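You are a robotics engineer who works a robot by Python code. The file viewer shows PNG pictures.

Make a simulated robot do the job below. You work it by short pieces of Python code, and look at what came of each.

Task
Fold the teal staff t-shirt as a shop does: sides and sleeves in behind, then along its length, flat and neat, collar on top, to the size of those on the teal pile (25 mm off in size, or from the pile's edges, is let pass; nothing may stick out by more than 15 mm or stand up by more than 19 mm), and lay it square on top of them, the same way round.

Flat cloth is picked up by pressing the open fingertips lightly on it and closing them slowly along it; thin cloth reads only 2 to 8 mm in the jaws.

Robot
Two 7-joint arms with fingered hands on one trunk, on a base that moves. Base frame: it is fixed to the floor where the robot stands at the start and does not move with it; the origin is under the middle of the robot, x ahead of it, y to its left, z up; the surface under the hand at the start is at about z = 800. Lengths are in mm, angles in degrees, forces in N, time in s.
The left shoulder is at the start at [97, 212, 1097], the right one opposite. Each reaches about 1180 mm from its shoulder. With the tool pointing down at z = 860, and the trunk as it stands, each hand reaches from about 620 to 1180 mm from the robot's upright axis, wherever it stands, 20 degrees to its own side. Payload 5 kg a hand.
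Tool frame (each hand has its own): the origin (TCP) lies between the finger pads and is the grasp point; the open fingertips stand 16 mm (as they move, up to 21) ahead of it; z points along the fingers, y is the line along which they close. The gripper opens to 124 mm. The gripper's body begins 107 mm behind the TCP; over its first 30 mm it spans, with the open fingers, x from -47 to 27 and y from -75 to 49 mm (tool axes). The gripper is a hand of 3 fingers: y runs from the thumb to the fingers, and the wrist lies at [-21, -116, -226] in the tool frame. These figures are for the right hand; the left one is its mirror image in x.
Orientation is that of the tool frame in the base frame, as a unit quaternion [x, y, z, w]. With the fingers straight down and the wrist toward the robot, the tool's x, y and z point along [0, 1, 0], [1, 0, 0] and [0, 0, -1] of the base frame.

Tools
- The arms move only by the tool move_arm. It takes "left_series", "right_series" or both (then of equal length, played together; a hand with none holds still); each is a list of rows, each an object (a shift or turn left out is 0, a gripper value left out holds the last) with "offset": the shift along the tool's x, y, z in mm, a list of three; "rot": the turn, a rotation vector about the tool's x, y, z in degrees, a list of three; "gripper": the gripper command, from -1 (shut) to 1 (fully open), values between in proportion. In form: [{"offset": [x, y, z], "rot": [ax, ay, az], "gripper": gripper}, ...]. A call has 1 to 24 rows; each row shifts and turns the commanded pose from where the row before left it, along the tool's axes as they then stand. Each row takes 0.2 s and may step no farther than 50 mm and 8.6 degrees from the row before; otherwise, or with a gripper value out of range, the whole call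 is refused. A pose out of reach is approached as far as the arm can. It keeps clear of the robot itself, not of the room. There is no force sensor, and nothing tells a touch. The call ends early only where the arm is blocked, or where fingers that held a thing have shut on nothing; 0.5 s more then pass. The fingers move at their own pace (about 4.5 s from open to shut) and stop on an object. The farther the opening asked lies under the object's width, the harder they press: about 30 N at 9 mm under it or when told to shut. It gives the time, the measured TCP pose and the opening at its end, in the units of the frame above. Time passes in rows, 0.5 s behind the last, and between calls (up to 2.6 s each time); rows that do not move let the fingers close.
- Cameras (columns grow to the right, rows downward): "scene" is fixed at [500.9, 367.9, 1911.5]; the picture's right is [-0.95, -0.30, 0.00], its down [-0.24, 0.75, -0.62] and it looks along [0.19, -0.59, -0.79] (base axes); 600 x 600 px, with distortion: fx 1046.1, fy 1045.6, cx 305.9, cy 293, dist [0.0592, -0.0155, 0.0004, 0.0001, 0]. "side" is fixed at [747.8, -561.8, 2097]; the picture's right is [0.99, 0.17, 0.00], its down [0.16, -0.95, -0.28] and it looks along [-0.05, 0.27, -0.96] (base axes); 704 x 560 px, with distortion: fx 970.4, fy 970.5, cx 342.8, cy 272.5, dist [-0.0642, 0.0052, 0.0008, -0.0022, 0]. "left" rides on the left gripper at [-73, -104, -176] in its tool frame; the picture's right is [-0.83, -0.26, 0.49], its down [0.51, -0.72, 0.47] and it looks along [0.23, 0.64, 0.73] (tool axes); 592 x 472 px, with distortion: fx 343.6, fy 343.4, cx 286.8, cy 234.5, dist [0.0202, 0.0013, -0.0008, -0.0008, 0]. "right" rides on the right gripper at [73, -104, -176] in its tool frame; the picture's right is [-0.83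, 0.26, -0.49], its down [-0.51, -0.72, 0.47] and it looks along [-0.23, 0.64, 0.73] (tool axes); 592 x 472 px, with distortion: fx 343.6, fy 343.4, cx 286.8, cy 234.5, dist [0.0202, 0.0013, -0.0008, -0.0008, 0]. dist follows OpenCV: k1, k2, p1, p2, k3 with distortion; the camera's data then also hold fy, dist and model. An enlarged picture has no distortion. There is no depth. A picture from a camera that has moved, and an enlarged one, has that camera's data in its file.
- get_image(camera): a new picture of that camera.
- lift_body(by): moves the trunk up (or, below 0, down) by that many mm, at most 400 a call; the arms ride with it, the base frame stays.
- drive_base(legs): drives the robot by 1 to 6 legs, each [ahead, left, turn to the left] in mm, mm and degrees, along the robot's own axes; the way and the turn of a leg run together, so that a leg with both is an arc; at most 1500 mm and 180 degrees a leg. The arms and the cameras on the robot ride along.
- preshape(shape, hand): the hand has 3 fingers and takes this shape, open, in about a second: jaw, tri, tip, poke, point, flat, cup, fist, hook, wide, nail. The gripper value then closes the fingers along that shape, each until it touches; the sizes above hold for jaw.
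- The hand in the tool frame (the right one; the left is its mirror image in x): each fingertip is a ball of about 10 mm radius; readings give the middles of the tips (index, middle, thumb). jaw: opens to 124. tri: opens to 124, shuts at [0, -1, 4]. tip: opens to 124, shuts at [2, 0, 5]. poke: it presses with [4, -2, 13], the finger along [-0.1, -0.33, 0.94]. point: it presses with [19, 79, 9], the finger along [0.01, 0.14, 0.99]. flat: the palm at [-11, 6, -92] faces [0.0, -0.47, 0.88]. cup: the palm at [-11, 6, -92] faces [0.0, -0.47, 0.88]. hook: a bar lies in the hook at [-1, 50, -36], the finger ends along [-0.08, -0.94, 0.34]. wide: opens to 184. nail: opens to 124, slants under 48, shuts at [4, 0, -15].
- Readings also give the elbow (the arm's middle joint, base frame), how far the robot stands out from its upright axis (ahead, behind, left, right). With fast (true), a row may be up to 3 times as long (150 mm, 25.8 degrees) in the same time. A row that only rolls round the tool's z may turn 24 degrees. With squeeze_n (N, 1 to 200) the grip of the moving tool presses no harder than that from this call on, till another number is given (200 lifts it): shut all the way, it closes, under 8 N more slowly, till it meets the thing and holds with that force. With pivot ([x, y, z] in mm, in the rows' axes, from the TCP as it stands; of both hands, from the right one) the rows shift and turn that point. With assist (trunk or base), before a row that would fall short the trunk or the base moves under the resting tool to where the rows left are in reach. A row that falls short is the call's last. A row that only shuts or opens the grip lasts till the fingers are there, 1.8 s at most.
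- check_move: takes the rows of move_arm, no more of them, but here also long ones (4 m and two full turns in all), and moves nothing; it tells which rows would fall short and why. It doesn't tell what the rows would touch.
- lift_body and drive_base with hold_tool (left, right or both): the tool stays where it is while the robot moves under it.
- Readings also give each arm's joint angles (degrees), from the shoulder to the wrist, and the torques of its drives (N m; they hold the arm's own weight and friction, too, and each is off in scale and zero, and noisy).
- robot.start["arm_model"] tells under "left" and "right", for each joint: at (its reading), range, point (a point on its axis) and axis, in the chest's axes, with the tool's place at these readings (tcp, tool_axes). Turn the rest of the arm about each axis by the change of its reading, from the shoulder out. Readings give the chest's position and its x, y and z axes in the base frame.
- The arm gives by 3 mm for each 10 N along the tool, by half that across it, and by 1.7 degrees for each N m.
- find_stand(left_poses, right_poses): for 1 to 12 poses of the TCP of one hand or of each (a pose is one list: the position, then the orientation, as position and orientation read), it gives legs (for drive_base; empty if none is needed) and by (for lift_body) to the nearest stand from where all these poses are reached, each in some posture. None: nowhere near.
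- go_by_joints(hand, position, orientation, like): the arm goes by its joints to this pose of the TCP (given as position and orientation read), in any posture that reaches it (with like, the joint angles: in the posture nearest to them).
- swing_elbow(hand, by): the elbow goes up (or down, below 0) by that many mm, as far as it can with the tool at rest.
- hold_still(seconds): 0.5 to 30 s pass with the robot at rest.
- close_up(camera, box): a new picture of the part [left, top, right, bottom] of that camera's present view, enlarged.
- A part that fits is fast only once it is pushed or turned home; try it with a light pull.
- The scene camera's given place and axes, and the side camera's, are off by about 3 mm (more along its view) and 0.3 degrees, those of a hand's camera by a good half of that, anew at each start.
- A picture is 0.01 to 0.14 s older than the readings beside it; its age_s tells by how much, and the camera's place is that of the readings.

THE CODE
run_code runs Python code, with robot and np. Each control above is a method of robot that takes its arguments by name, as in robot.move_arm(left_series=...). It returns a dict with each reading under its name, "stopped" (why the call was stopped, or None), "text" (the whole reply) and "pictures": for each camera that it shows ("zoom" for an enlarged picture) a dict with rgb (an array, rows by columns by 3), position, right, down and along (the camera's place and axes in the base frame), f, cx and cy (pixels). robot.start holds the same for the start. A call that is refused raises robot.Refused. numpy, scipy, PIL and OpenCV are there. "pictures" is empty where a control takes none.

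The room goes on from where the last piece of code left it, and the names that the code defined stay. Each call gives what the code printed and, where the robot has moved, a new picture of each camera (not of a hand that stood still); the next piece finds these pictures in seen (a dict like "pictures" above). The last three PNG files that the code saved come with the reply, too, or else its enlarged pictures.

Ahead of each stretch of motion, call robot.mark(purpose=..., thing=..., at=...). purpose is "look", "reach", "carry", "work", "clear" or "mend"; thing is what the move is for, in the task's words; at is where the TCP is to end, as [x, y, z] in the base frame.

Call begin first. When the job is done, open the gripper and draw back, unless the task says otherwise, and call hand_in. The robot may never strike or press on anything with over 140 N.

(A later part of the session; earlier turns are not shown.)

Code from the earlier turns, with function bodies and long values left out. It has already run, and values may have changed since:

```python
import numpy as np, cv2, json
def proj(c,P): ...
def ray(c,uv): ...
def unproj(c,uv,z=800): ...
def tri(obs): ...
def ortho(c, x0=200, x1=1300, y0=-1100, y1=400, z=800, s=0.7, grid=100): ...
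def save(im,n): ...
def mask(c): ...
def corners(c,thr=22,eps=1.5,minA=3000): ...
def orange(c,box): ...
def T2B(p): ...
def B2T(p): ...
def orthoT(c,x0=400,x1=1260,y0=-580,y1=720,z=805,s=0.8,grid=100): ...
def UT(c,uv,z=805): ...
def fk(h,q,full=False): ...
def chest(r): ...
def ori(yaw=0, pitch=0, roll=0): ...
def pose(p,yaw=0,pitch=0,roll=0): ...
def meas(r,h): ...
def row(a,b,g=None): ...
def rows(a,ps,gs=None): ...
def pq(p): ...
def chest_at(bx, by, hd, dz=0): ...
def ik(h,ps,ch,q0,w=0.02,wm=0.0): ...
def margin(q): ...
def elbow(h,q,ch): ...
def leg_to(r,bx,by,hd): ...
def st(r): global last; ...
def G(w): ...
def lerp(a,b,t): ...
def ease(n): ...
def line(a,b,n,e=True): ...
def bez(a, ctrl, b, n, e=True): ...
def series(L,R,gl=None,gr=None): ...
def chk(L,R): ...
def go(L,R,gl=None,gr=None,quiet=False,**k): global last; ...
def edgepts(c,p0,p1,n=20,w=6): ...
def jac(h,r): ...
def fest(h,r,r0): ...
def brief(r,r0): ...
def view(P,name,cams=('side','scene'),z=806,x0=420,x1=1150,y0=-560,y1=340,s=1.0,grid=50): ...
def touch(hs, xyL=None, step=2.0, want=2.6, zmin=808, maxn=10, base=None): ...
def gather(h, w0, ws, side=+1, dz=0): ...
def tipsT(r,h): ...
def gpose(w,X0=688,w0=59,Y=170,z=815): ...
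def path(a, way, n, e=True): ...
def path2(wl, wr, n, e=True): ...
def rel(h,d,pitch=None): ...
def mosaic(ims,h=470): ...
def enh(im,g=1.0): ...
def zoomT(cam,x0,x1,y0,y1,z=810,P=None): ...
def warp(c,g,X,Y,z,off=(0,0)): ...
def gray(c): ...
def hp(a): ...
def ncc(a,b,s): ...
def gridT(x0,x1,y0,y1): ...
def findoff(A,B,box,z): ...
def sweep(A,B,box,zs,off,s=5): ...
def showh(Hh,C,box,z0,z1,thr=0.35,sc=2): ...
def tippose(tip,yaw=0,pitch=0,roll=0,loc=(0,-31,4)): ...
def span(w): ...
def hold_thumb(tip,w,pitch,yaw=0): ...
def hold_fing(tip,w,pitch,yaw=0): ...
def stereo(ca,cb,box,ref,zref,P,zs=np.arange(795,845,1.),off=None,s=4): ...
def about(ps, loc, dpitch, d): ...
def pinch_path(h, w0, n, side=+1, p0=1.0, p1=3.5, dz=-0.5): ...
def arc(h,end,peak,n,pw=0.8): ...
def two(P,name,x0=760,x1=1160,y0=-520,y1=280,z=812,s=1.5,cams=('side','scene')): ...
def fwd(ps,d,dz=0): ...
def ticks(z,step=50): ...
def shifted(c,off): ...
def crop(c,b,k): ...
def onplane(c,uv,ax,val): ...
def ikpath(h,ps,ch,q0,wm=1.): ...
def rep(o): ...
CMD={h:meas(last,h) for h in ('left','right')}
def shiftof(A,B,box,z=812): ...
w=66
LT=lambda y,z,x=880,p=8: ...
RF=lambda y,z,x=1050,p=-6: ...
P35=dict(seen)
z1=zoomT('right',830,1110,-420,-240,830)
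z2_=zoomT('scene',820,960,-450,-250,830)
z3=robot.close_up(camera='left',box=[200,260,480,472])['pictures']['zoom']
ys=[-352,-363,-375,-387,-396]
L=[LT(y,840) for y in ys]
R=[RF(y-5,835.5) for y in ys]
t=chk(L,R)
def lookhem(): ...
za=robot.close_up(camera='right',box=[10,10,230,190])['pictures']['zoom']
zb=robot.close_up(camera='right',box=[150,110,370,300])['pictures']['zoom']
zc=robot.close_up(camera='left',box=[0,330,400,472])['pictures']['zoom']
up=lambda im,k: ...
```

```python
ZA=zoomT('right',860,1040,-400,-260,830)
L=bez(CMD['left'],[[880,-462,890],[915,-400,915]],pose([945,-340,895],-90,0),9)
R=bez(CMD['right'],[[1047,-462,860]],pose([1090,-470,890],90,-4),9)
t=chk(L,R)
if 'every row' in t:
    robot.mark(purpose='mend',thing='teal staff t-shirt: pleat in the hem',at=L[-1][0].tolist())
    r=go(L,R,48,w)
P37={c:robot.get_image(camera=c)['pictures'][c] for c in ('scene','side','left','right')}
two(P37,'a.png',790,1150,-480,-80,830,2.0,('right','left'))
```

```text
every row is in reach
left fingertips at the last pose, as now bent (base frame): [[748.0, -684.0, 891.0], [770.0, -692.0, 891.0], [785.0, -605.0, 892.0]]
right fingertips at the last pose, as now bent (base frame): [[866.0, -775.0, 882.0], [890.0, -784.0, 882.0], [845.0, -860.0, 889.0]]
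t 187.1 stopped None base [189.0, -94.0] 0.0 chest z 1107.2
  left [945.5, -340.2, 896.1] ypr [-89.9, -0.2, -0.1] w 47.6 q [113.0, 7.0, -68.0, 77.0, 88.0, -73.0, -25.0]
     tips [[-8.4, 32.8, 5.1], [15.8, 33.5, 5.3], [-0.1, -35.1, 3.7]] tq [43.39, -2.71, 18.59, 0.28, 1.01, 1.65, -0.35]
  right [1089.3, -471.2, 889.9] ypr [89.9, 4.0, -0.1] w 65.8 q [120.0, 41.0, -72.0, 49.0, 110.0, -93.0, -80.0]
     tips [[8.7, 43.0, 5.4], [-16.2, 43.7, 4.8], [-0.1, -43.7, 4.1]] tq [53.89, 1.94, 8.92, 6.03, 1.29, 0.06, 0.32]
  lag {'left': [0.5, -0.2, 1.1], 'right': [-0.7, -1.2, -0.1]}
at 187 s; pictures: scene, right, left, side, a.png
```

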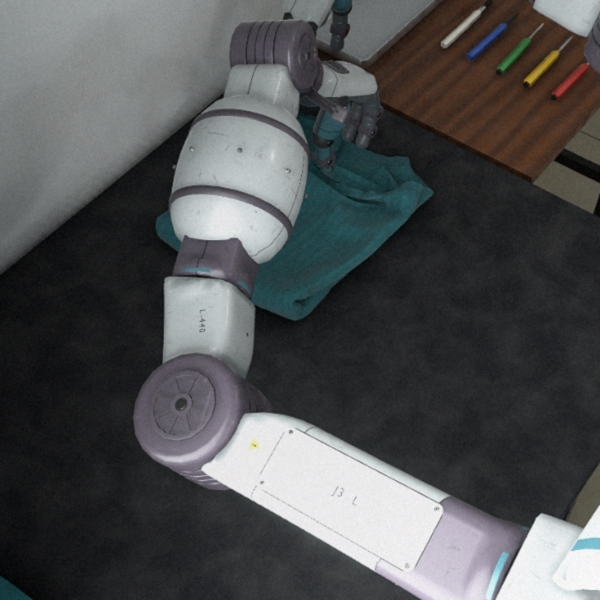

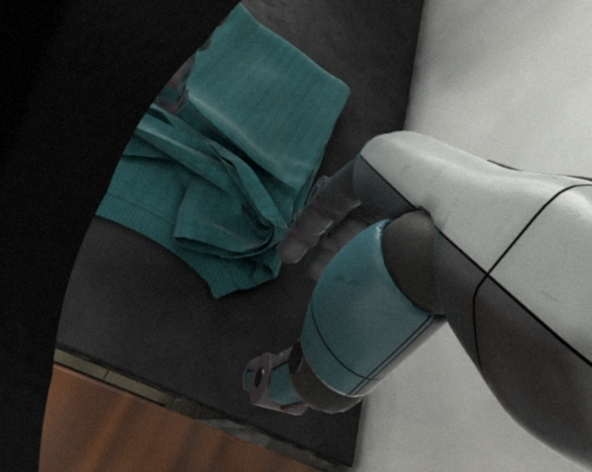

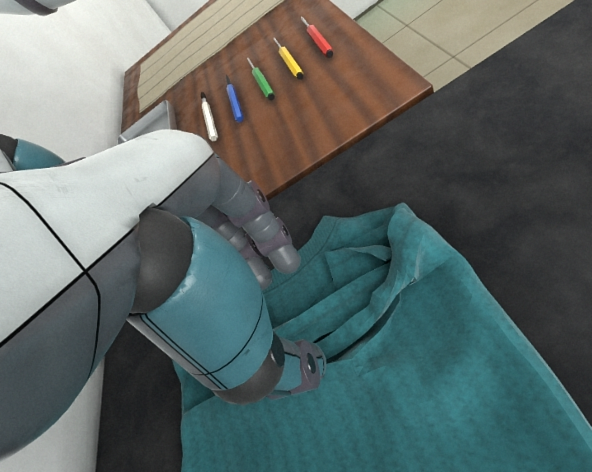

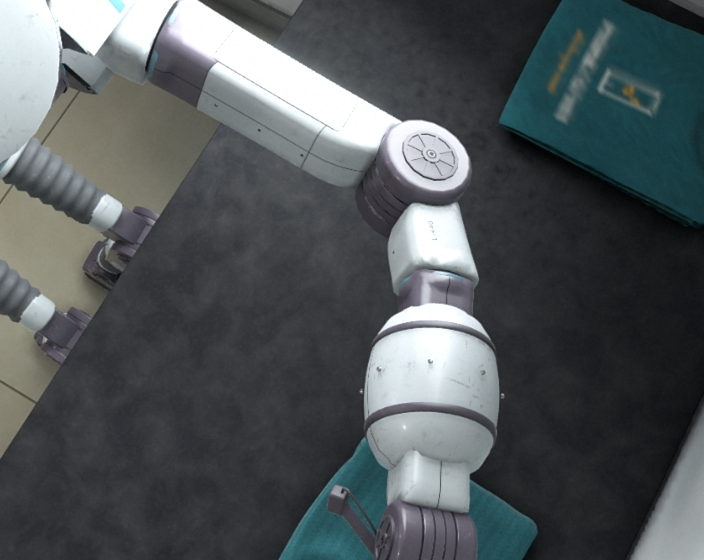

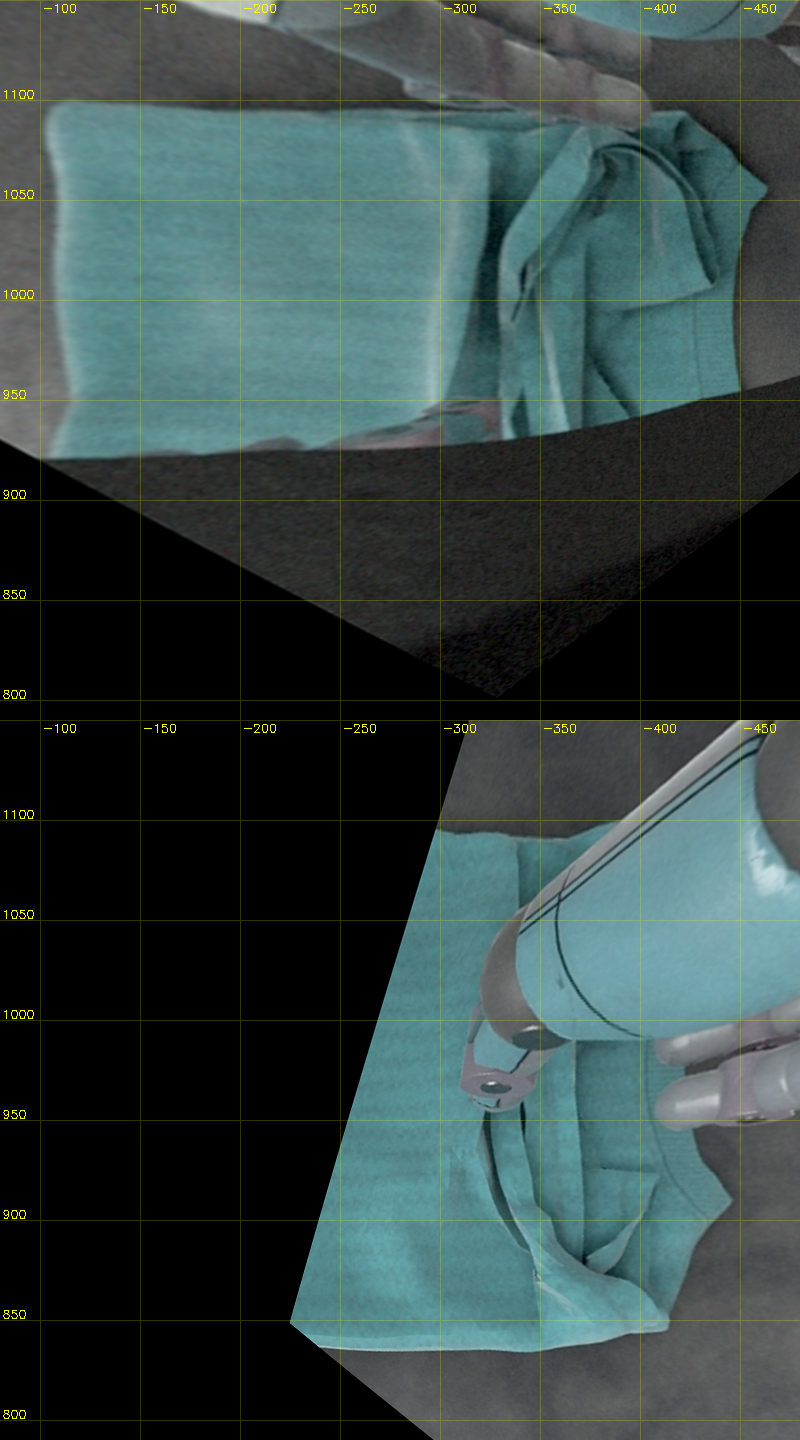

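```python
box=(860,1040,-400,-260)
ZB=zoomT('right',*box,830)
zs=np.arange(805,860,1.)
off,q=findoff(ZA,ZB,(960,1030,-440,-425),806) if False else ((0,0),0)
H1,C1=sweep(ZA,ZB,box,zs,(0,0),3)
ZL=zoomT('left',*box,830);ZS=zoomT('scene',*box,830)
H2,C2=sweep(ZL,ZS,box,zs,(-1.5,2.3),4)
save(np.hstack([showh(H1,C1,box,810,855,0.3,4),showh(H2,C2,box,810,855,0.3,4)]),'a.png')
save(np.hstack([orthoT(dict(Z,rgb=enh(Z['rgb'],.9)),*box,832,3.5,20) for Z in (ZA,ZB,ZL)]),'b.png')
for x in (950,965,980,1000):
    i=1040-x; print(x,[(y,int(np.median(H1[i-3:i+4,-260-y-1:-260-y+2]))) for y in range(-270,-400,-8)])
```

```text
950 [(-270, 822), (-278, 815), (-286, 821), (-294, 827), (-302, 828), (-310, 805), (-318, 812), (-326, 818), (-334, 824), (-342, 827), (-350, 833), (-358, 843), (-366, 822), (-374, 819), (-382, 830), (-390, 842), (-398, 810)]
965 [(-270, 806), (-278, 813), (-286, 821), (-294, 828), (-302, 834), (-310, 836), (-318, 840), (-326, 855), (-334, 818), (-342, 825), (-350, 805), (-358, 815), (-366, 828), (-374, 824), (-382, 846), (-390, 807), (-398, 836)]
980 [(-270, 821), (-278, 823), (-286, 825), (-294, 829), (-302, 834), (-310, 833), (-318, 836), (-326, 853), (-334, 859), (-342, 822), (-350, 805), (-358, 809), (-366, 809), (-374, 811), (-382, 814), (-390, 810), (-398, 807)]
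1000 [(-270, 824), (-278, 826), (-286, 824), (-294, 827), (-302, 832), (-310, 838), (-318, 836), (-326, 838), (-334, 842), (-342, 849), (-350, 857), (-358, 859), (-366, 811), (-374, 816), (-382, 814), (-390, 814), (-398, 815)]
at 187 s; pictures: a.png, b.png
```

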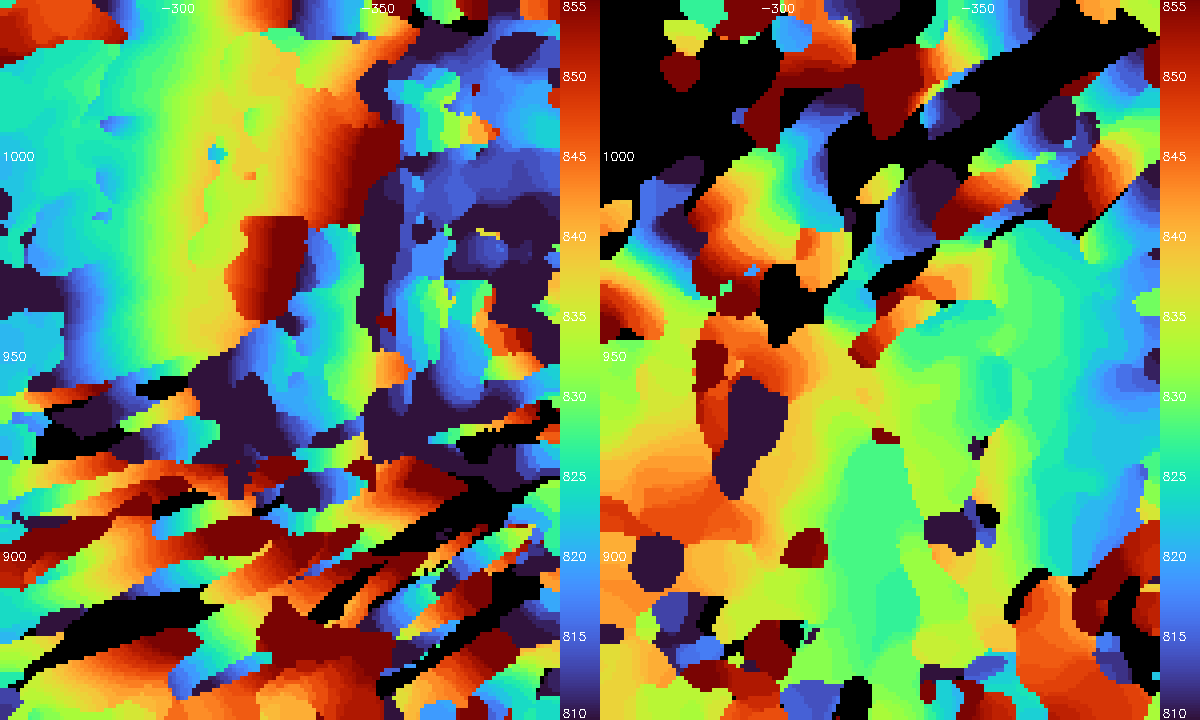

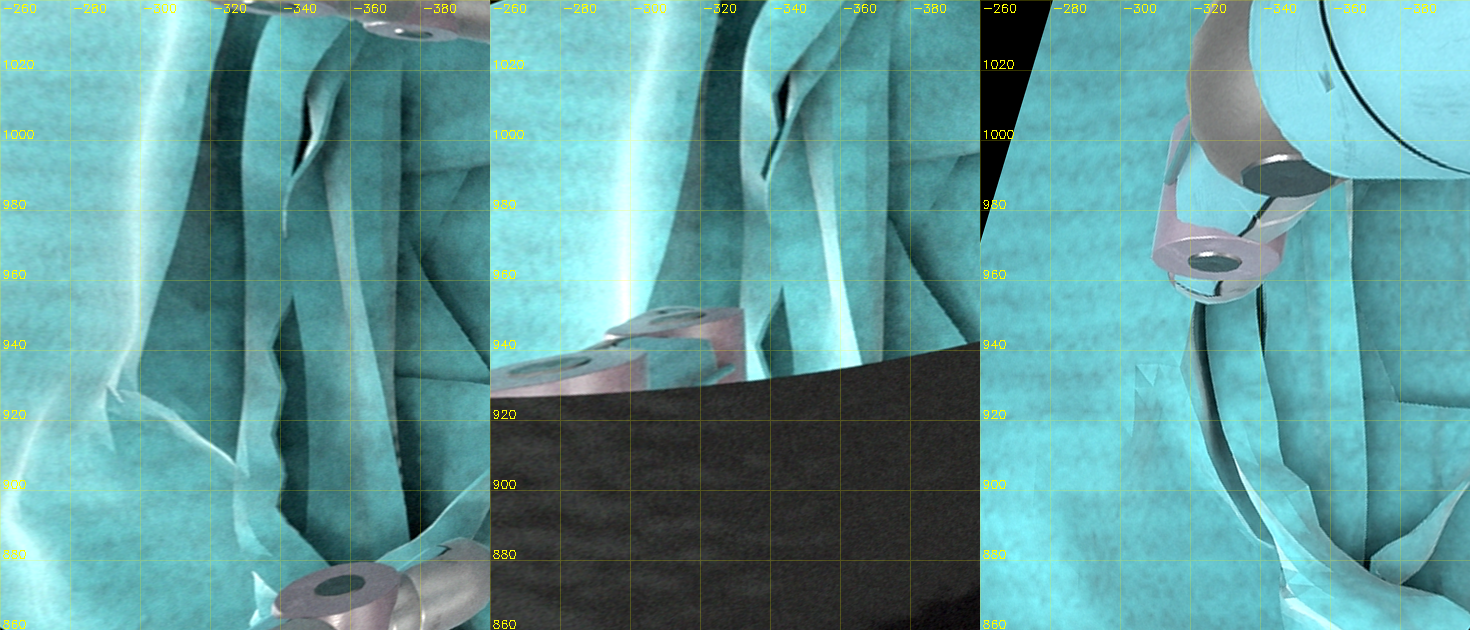

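```python
LT=lambda y,z,x=880,p=8: tippose([x,y,z],-90,p,0,(0,-43.5,4))
L=[LT(y,z,x,p) for y,z,x,p in [(-304,886,948,1),(-305,872,953,4),(-307,856,958,7),(-309,843,960,10),(-311,835,960,11),(-315,833,960,11),(-324,833,960,11),(-336,833,960,11),(-348,833,960,11),(-358,833,960,11),(-364,833,960,11)]]
t=chk(L,None)
if 'every row' in t:
    robot.mark(purpose='mend',thing='teal staff t-shirt: push the pleat out of the hem',at=L[-1][0].tolist())
    r=go(L,None,66,None)
P38={c:robot.get_image(camera=c)['pictures'][c] for c in ('scene','side','left','right')}
two(P38,'a.png',790,1150,-480,-80,830,2.0,('right','left'))
save(mosaic([enh(zoomT('right',930,1110,-440,-280,830,P38)['rgb'],0.8),enh(zoomT('scene',830,1000,-440,-280,830,P38)['rgb'],0.7)],560),'b.png')
```

```text
every row is in reach
left fingertips at the last pose, as now bent (base frame): [[743.0, -742.0, 848.0], [765.0, -750.0, 848.0], [773.0, -682.0, 835.0]]
t 189.7 stopped None base [189.0, -94.0] 0.0 chest z 1108.3
  left [961.0, -406.9, 845.9] ypr [-90.0, -11.0, 0.2] w 64.2 q [106.0, 3.0, -66.0, 72.0, 88.0, -62.0, -32.0]
     tips [[-8.2, 42.5, 4.9], [16.6, 42.2, 5.4], [0.2, -43.9, 4.5]] tq [42.4, -5.62, 17.26, 2.81, 1.4, 1.87, -0.62]
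  right [1089.4, -470.9, 889.6] ypr [89.9, 4.0, -0.1] w 65.8 q [120.0, 41.0, -72.0, 49.0, 110.0, -93.0, -80.0]
     tips [[8.7, 43.0, 5.4], [-16.2, 43.7, 4.8], [-0.1, -43.7, 4.1]] tq [54.45, 2.2, 8.21, 5.01, 1.29, -0.11, 0.45]
  lag {'left': [1.0, -1.0, 0.7], 'right': [-0.6, -0.9, -0.4]}
at 190 s; pictures: scene, left, side, a.png, b.png
```

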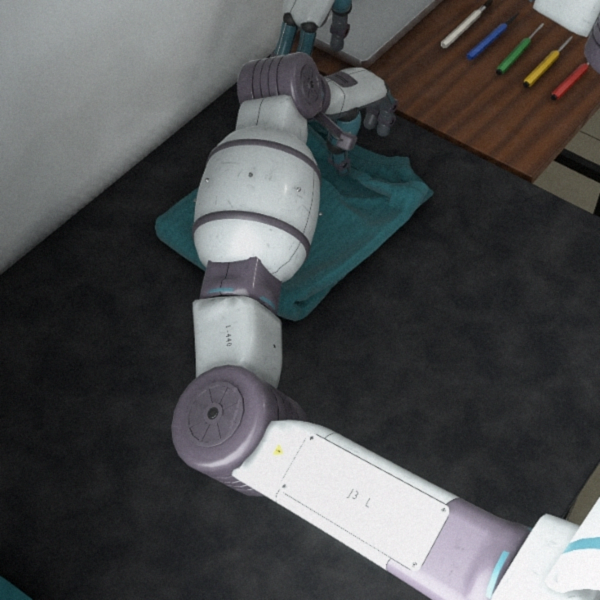

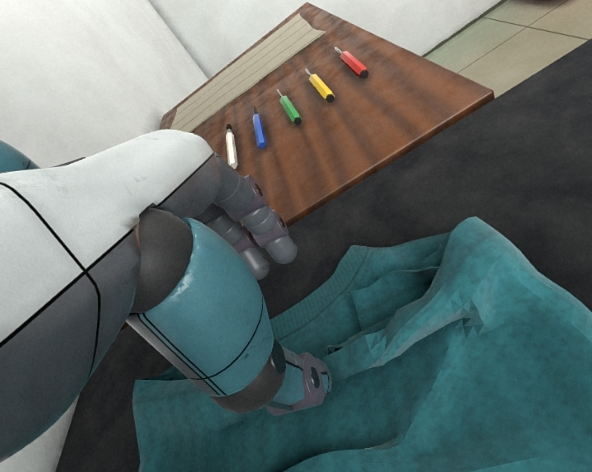

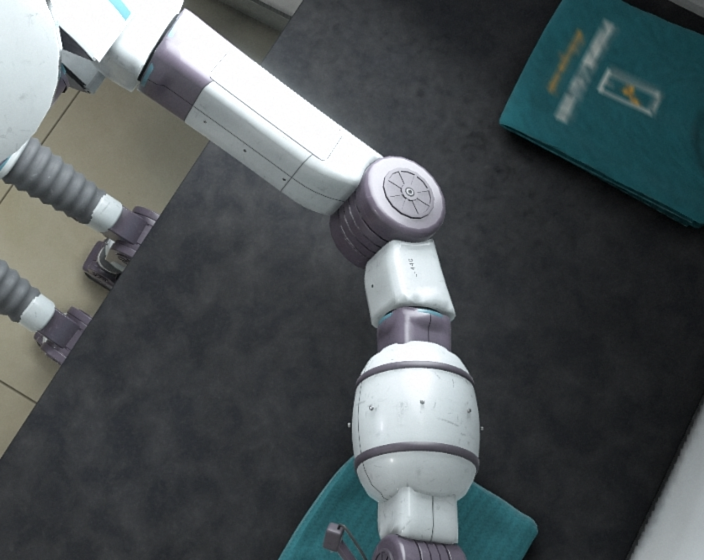

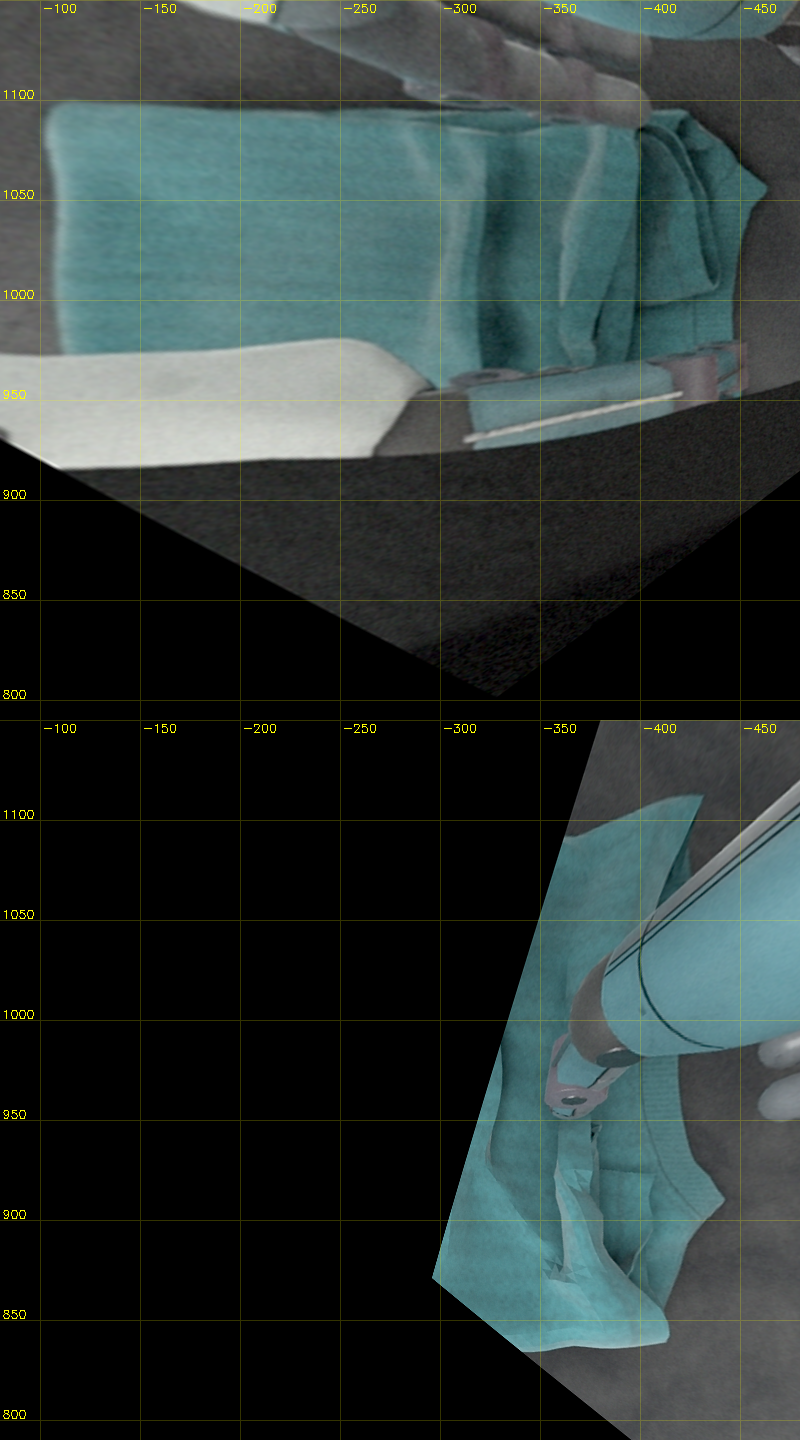

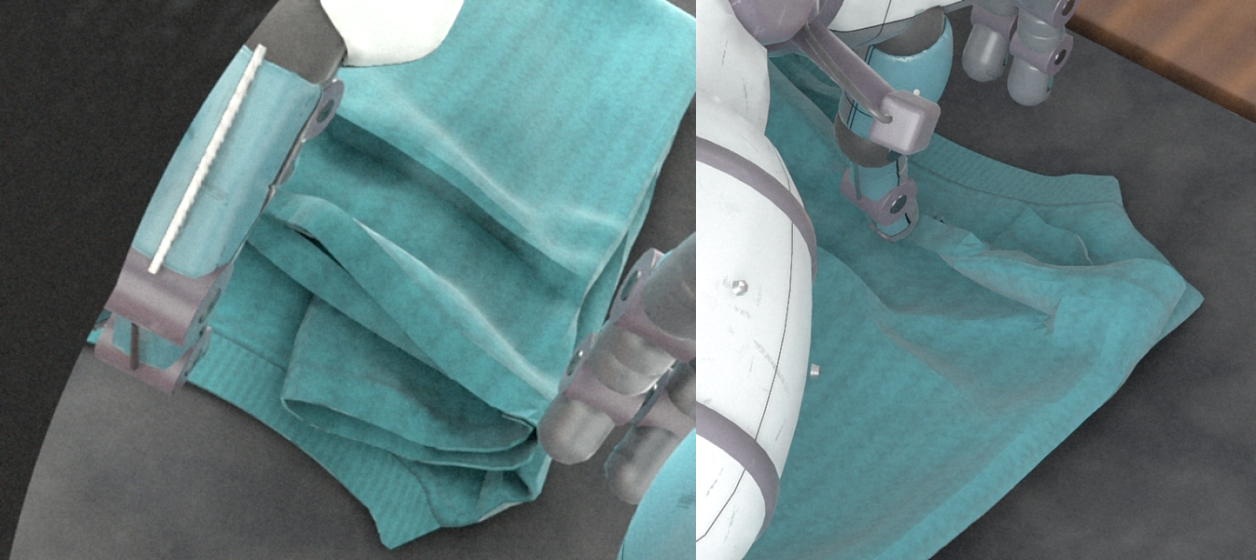

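```python
L=[LT(y,z,960,11) for y,z in [(-372,833),(-383,832),(-395,831),(-407,830),(-419,829),(-430,829),(-440,832),(-448,841),(-452,855),(-453,868)]]
t=chk(L,None)
if 'every row' in t:
    r=go(L,None,66,None)
P39={c:robot.get_image(camera=c)['pictures'][c] for c in ('scene','side','left','right')}
two(P39,'a.png',790,1150,-480,-80,830,2.0,('right','left'))
save(mosaic([enh(zoomT('right',930,1110,-440,-280,830,P39)['rgb'],0.8),enh(zoomT('scene',830,1000,-440,-280,830,P39)['rgb'],0.7)],560),'b.png')
```

```text
every row is in reach
left fingertips at the last pose, as now bent (base frame): [[709.0, -834.0, 884.0], [731.0, -842.0, 884.0], [745.0, -757.0, 869.0]]
t 192.3 stopped None base [189.0, -94.0] 0.0 chest z 1107.7
  left [960.9, -495.5, 881.1] ypr [-90.0, -11.0, 0.2] w 65.3 q [119.0, -5.0, -81.0, 60.0, 103.0, -52.0, -33.0]
     tips [[-8.2, 42.5, 4.9], [16.6, 42.2, 5.4], [0.2, -43.9, 4.5]] tq [43.42, -0.75, 19.44, -0.74, 1.27, 1.88, -0.42]
  right [1089.2, -471.1, 889.6] ypr [89.9, 4.0, -0.1] w 65.8 q [120.0, 41.0, -72.0, 50.0, 110.0, -93.0, -80.0]
     tips [[8.7, 43.0, 5.4], [-16.2, 43.7, 4.8], [-0.1, -43.7, 4.1]] tq [55.26, 3.05, 8.44, 4.56, 1.35, -0.13, 0.38]
  lag {'left': [0.9, -0.5, 0.9], 'right': [-0.8, -1.1, -0.4]}
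at 193 s; pictures: scene, left, side, a.png, b.png
```

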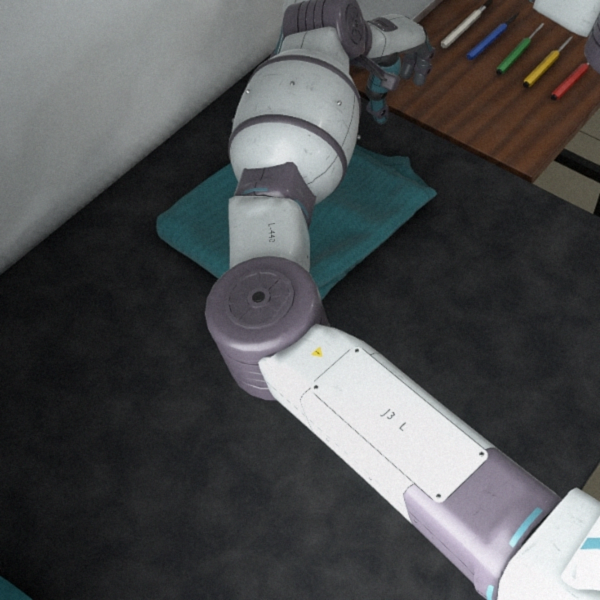

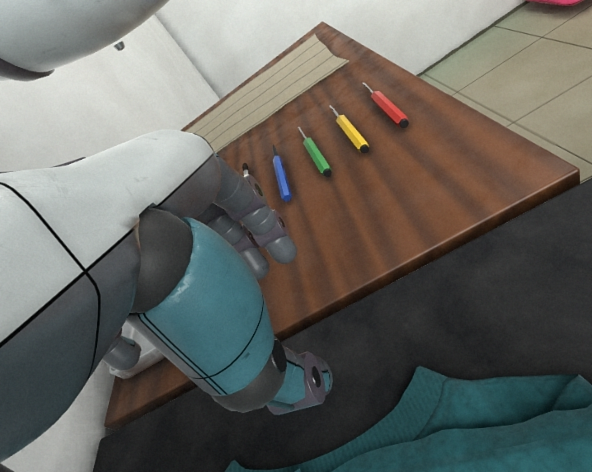

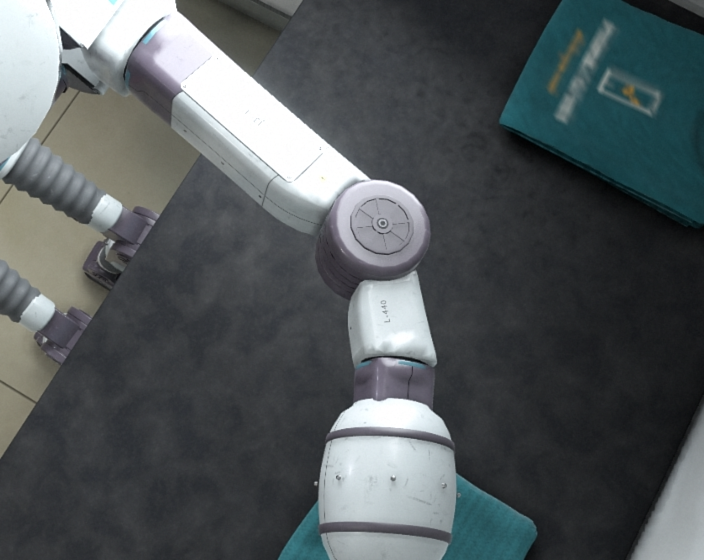

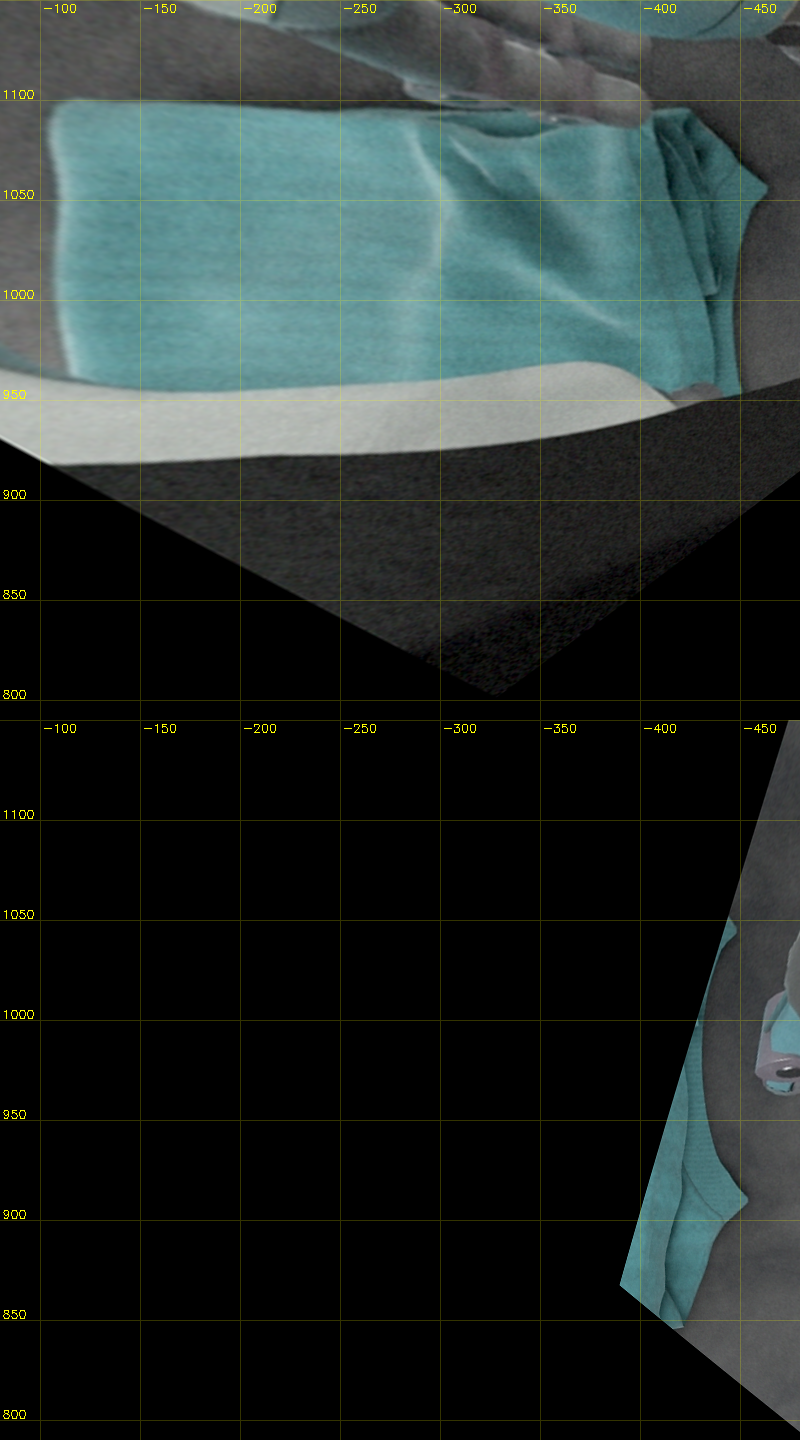

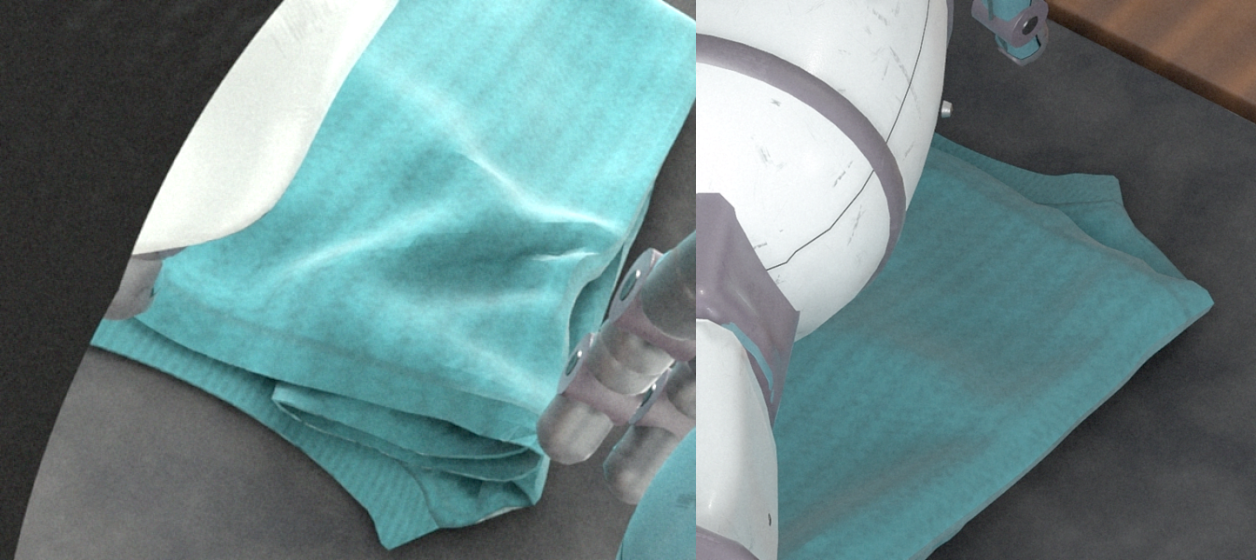

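```python
am=robot.start['arm_model']
for h in ('left','right'): print(h,[j['range'] for j in am[h]['joints']] if 'joints' in am[h] else am[h])
print(last['text'])
p,e=tri([(P37['left'],np.array([433,90])),(P38['left'],np.array([495,95])),(P39['left'],np.array([580,170]))]);print('desk corner',np.round(B2T(p)),e)
print('pink',UT(P39['left'],np.array([550,3]),0),UT(P39['left'],np.array([550,3]),100))
```

```text
left {'at': [119.89, 21.91, -62.6, 91.92, 50.66, -97.41, 57.39], 'range': [[-66.0, 170.0], [-23.0, 147.0], [-147.0, 147.0], [2.0, 144.0], [-164.0, 164.0], [-115.0, 115.0], [-172.0, 172.0]], 'point': [[20.0, 127.9, 0.0], [20.0, 211.7, 0.0], [135.4, 265.3, 66.4], [406.9, 360.6, 241.4], [440.2, 254.9, 336.2], [449.4, 4.0, 500.8], [502.0, 3.8, 484.7]], 'axis': [[0.0, -1.0, 0.0], [-0.4983, 0.0, 0.867], [-0.8044, -0.3731, -0.4624], [0.5913, -0.427, -0.6841], [-0.0308, 0.8358, -0.5482], [-0.2485, -0.5377, -0.8057], [-0.9561, 0.0028, 0.293]], 'slides': [False, False, False, False, False, False, False], 'tcp': [675.5, -18.0, 386.3], 'tool_axes': [[0.0031, 1.0, 0.0007], [0.8094, -0.0029, 0.5872], [0.5872, -0.0013, -0.8094]]}
right {'at': [54.23, 140.4, -40.2, 118.1, -35.83, 25.58, 160.87], 'range': [[-66.0, 170.0], [-23.0, 147.0], [-147.0, 147.0], [2.0, 144.0], [-164.0, 164.0], [-115.0, 115.0], [-172.0, 172.0]], 'point': [[20.0, -128.0, 0.0], [20.0, -211.7, 0.0], [-69.7, -303.2, 64.6], [-251.0, -534.6, 229.1], [-118.8, -582.7, 267.0], [176.4, -624.3, 303.7], [228.9, -624.0, 287.5]], 'axis': [[0.0, -1.0, 0.0], [-0.5846, 0.0, -0.8113], [-0.6251, -0.6375, 0.4504], [-0.0177, 0.5885, 0.8083], [0.9828, -0.1384, 0.1222], [0.0933, 0.9434, 0.3182], [0.9553, 0.0053, -0.2957]], 'slides': [False, False, False, False, False, False, False], 'tcp': [402.1, -601.5, 188.7], 'tool_axes': [[-0.0039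, 1.0, 0.0054], [0.8111, 0.0, 0.5849], [0.5849, 0.0066, -0.8111]]}
time: 192.3
left_position: [730.7, -796.8, 881.1]
left_orientation: [0.98, -0.174, -0.015, 0.095]
left_gripper_width: 65.3
left_shape: jaw
left_fingertips: [[-8.2, 42.5, 4.9], [16.6, 42.2, 5.4], [0.2, -43.9, 4.5]]
left_joint angles: [119.2, -5.1, -81.0, 60.1, 103.4, -52.5, -33.0]
left_joint torques: [43.42, -0.75, 19.44, -0.74, 1.27, 1.88, -0.42]
left_elbow: [724.9, -222.0, 1048.0]
right_position: [859.5, -818.2, 889.6]
right_orientation: [0.176, 0.984, -0.035, -0.005]
right_gripper_width: 65.8
right_shape: jaw
right_fingertips: [[8.7, 43.0, 5.4], [-16.2, 43.7, 4.8], [-0.1, -43.7, 4.1]]
right_joint angles: [120.0, 40.8, -71.9, 49.5, 109.9, -92.7, -79.6]
right_joint torques: [55.26, 3.05, 8.44, 4.56, 1.35, -0.13, 0.38]
right_elbow: [426.0, -786.0, 1069.0]
left joints allow a turn about the tool's z of: [40.0, -90.0]
trunk travel left (down, up): [-285.0, 278.0]
robot x, y, heading: [145.2, -153.6, -20.2]
stands out: [960.0, 300.0, 280.0, 610.0]
chest position: [221.9, -179.9, 1107.7]
chest axes: [[0.7627, -0.2796, -0.5832], [0.3443, 0.9389, 0.0], [0.5475, -0.2008, 0.8123]]
desk corner [ 747. -551.  795.] [array([ 0.8, -1.8]), array([-0.4,  0.1]), array([-1. ,  2.3])]
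pink [ -350.7 -2177.7] [ -231.1 -2002.1]
at 193 s; pictures: none, as the robot has not moved
```

```python
qL0=np.array([110,15,-65,80,20,-80,90.]); qR0=np.array([110,30,-60,70,40,-80,20.])
def bestik(h,ps,ch,seeds):
    out=[]
    for s in seeds:
        q,e=ik(h,ps,ch,np.array(s,float),w=0.003,wm=3.)
        out.append((margin(q)-e*10,q,e))
    return max(out,key=lambda a:a[0])
sl=[[110,15,-65,80,60,-90,120],[110,30,-60,70,40,-90,90],[60,100,-40,90,-30,30,140]]
sr=[[110,30,-60,70,90,-80,-40],[110,30,-60,70,40,-90,40]]
for bx,by,hd in [(190,-400,0),(190,-400,20),(190,-600,0),(190,-600,20),(190,-600,40),(190,-800,20),(190,-800,40),(250,-900,45),(300,-1000,60)]:
    ch=chest_at(bx,by,hd)
    o=[]
    for yl in (60,75,90):
        m,q,e=bestik('left',pose([865,-403,820],yl,15),ch,sl[:2]); o.append((yl,round(m),np.round(q).astype(int).tolist()))
    o2=[]
    for yr in (90,105):
        m,q,e=bestik('right',pose([1068,-403,820],yr,15),ch,sr); o2.append((yr,round(m),np.round(q).astype(int).tolist()))
    print((bx,by,hd)); print('  L',o); print('  R',o2)
```

```text
(190, -400, 0)
  L [(60, 12, [147, 6, -123, 108, 81, -103, 157]), (75, 8, [149, 1, -126, 101, 95, -103, 164]), (90, 2, [149, -2, -130, 94, 107, -103, 170])]
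  R [(90, 41, [102, 24, -55, 67, 103, -74, -59]), (105, 31, [107, 20, -61, 54, 113, -84, -76])]
(190, -400, 20)
  L [(60, 8, [142, -14, -114, 96, 75, -105, 146]), (75, 4, [142, -18, -116, 87, 87, -108, 154]), (90, 1, [142, -21, -118, 78, 98, -111, 161])]
  R [(90, 43, [87, 51, -39, 82, 105, -72, -54]), (105, 34, [95, 49, -49, 73, 114, -81, -70])]
(190, -600, 0)
  L [(60, 8, [144, 33, -123, 123, 63, -107, 148]), (75, 8, [147, 27, -127, 116, 77, -106, 158]), (90, 5, [149, 23, -131, 109, 91, -106, 167])]
  R [(90, 31, [106, 8, -61, 57, 99, -65, -54]), (105, 24, [110, 1, -63, 41, 109, -78, -73])]
(190, -600, 20)
  L [(60, 13, [142, 9, -118, 110, 64, -101, 141]), (75, 12, [145, 3, -121, 103, 78, -102, 151]), (90, 11, [146, -2, -124, 95, 91, -103, 158])]
  R [(90, 50, [95, 35, -48, 77, 95, -65, -44]), (105, 40, [100, 31, -52, 66, 105, -75, -62])]
(190, -600, 40)
  L [(60, 11, [136, -11, -109, 98, 57, -101, 130]), (75, 5, [138, -17, -111, 90, 69, -105, 139]), (90, 1, [139, -21, -113, 81, 80, -109, 147])]
  R [(90, 53, [74, 61, -28, 89, 100, -62, -42]), (105, 41, [80, 57, -31, 80, 107, -74, -58])]
(190, -800, 20)
  L [(60, 15, [134, 34, -111, 114, 45, -100, 122]), (75, 12, [140, 27, -119, 108, 59, -103, 136]), (90, 11, [143, 20, -124, 101, 73, -104, 147])]
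  R [(90, 38, [104, 15, -55, 58, 90, -60, -43]), (105, 32, [108, 10, -54, 43, 100, -72, -64])]
(190, -800, 40)
  L [(60, 20, [132, 9, -107, 101, 45, -95, 116]), (75, 16, [137, 2, -113, 94, 58, -99, 129]), (90, 13, [139, -4, -117, 86, 71, -102, 138])]
  R [(90, 55, [92, 43, -42, 76, 88, -60, -35]), (105, 45, [96, 39, -43, 66, 99, -70, -54])]
(250, -900, 45)
  L [(60, 23, [127, 18, -103, 105, 38, -92, 107]), (75, 18, [134, 10, -111, 100, 51, -97, 123]), (90, 15, [139, 3, -116, 92, 64, -100, 134])]
  R [(90, 60, [93, 43, -46, 81, 82, -55, -24]), (105, 50, [94, 39, -43, 71, 93, -65, -45])]
(300, -1000, 60)
  L [(60, 30, [119, 11, -94, 98, 31, -85, 91]), (75, 23, [127, 5, -102, 93, 41, -92, 108]), (90, 17, [132, -2, -109, 86, 53, -97, 120])]
  R [(90, 58, [82, 51, -33, 86, 73, -56, -14]), (105, 55, [87, 50, -37, 78, 91, -60, -37])]
at 193 s; pictures: none, as the robot has not moved
```

```python
def lay_poses(yl,yr,pit=(20,12,0,-12)):
    pts=[(780,1170),(900,1085),(1020,960),(1090,870)]
    return [pose([x,590,z],yl,p) for (x,z),p in zip(pts,pit)],[pose([x,385,z],yr,p) for (x,z),p in zip(pts,pit)]
for bx,by,hd in [(180,-90,20),(180,0,20),(180,100,20),(180,100,10),(180,60,30)]:
    ch=chest_at(bx,by,hd); PL,PR=lay_poses(20,5)
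    print((bx,by,hd)); 
    rep(ikpath('left',PL,ch,[130,15,-80,90,50,-90,70],wm=3)); print()
    rep(ikpath('right',PR,ch,[120,20,-70,70,70,-80,40],wm=3))
```

```text
(180, -90, 20)
     [122, 70, -54, 105, 66, -74, 32] m 39 e 0.0 elbow [231, 621, 1105] wrist [598, 546, 1342]
     [121, 56, -60, 89, 62, -73, 29] m 42 e 0.0 elbow [345, 599, 1090] wrist [742, 555, 1281]
     [120, 38, -65, 61, 63, -71, 20] m 44 e 0.0 elbow [477, 532, 1072] wrist [904, 570, 1185]
     [124, 12, -61, 10, 63, -67, -4] m 8 e 8.1 elbow [619, 372, 1104] wrist [1010, 581, 1113]

     [155, 0, -90, 91, 63, -103, 99] m 12 e 0.0 elbow [722, -77, 1331] wrist [597, 348, 1342]
     [145, 3, -92, 81, 60, -94, 90] m 21 e 0.0 elbow [767, -91, 1251] wrist [742, 350, 1281]
     [132, 1, -89, 60, 59, -84, 74] m 24 e 0.0 elbow [783, -70, 1149] wrist [907, 354, 1185]
     [126, -12, -83, 21, 65, -76, 50] m 11 e 0.2 elbow [731, 27, 1100] wrist [1026, 358, 1115]
(180, 0, 20)
     [126, 67, -57, 114, 63, -79, 43] m 30 e 0.0 elbow [253, 708, 1116] wrist [598, 546, 1342]
     [124, 54, -64, 98, 60, -76, 41] m 39 e 0.0 elbow [358, 684, 1101] wrist [742, 555, 1281]
     [121, 38, -70, 72, 62, -73, 32] m 42 e 0.0 elbow [477, 622, 1077] wrist [904, 570, 1185]
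     [121, 20, -71, 37, 67, -73, 16] m 35 e 0.0 elbow [585, 515, 1071] wrist [1020, 587, 1115]

     [157, 10, -90, 104, 66, -104, 102] m 11 e 0.0 elbow [744, -70, 1343] wrist [597, 348, 1342]
     [146, 14, -92, 95, 61, -95, 93] m 20 e 0.0 elbow [788, -90, 1260] wrist [742, 350, 1281]
     [133, 14, -90, 76, 61, -85, 78] m 30 e 0.0 elbow [811, -78, 1157] wrist [907, 354, 1185]
     [125, 7, -87, 51, 66, -80, 61] m 30 e 0.0 elbow [802, -24, 1097] wrist [1026, 358, 1115]
(180, 100, 20)
     [131, 62, -63, 121, 61, -85, 55] m 23 e 0.0 elbow [297, 800, 1139] wrist [598, 546, 1342]
     [128, 50, -70, 105, 58, -81, 52] m 34 e 0.0 elbow [390, 771, 1122] wrist [742, 555, 1281]
     [123, 36, -75, 80, 60, -76, 44] m 39 e 0.0 elbow [494, 710, 1089] wrist [904, 570, 1185]
     [121, 21, -77, 51, 67, -75, 30] m 40 e 0.0 elbow [581, 621, 1070] wrist [1020, 587, 1115]

     [158, 21, -89, 117, 68, -105, 103] m 10 e 0.0 elbow [757, -66, 1341] wrist [597, 348, 1342]
     [146, 26, -91, 107, 61, -96, 93] m 19 e 0.0 elbow [796, -89, 1255] wrist [742, 350, 1281]
     [133, 26, -90, 89, 61, -86, 79] m 29 e 0.0 elbow [819, -80, 1156] wrist [907, 354, 1185]
     [126, 21, -88, 68, 67, -80, 64] m 35 e 0.0 elbow [822, -35, 1100] wrist [1026, 358, 1115]
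(180, 100, 10)
     [128, 75, -57, 125, 63, -87, 54] m 19 e 0.0 elbow [307, 799, 1123] wrist [598, 547, 1342]
     [126, 64, -67, 111, 59, -83, 52] m 32 e 0.0 elbow [399, 777, 1111] wrist [742, 555, 1281]
     [122, 51, -74, 88, 61, -77, 46] m 38 e 0.0 elbow [501, 727, 1086] wrist [904, 570, 1185]
     [120, 38, -77, 62, 68, -76, 35] m 39 e 0.0 elbow [585, 656, 1069] wrist [1020, 587, 1115]

     [156, 11, -86, 111, 65, -103, 100] m 12 e 0.0 elbow [727, -76, 1337] wrist [597, 348, 1342]
     [145, 14, -89, 101, 60, -93, 90] m 22 e 0.0 elbow [766, -92, 1253] wrist [742, 350, 1281]
     [132, 12, -89, 81, 61, -83, 75] m 32 e 0.0 elbow [788, -72, 1154] wrist [907, 354, 1185]
     [125, 5, -87, 57, 67, -79, 58] m 28 e 0.0 elbow [786, -14, 1096] wrist [1026, 358, 1115]
(180, 60, 30)
     [130, 51, -63, 114, 60, -81, 50] m 30 e 0.0 elbow [266, 757, 1138] wrist [598, 546, 1342]
     [127, 38, -69, 96, 58, -77, 46] m 38 e 0.0 elbow [366, 724, 1119] wrist [742, 555, 1281]
     [123, 22, -73, 69, 61, -73, 36] m 42 e 0.0 elbow [479, 648, 1086] wrist [904, 570, 1185]
     [123, 1, -74, 27, 68, -71, 15] m 24 e 0.1 elbow [585, 511, 1086] wrist [1020, 587, 1115]

     [160, 27, -93, 118, 69, -108, 106] m 7 e 0.1 elbow [782, -55, 1342] wrist [597, 348, 1342]
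     [148, 34, -94, 109, 61, -99, 95] m 16 e 0.0 elbow [823, -85, 1253] wrist [742, 350, 1281]
     [134, 35, -91, 92, 60, -88, 81] m 27 e 0.0 elbow [846, -84, 1156] wrist [907, 354, 1185]
     [126, 31, -89, 72, 67, -82, 67] m 33 e 0.0 elbow [849, -48, 1101] wrist [1026, 358, 1115]
at 193 s; pictures: none, as the robot has not moved
```

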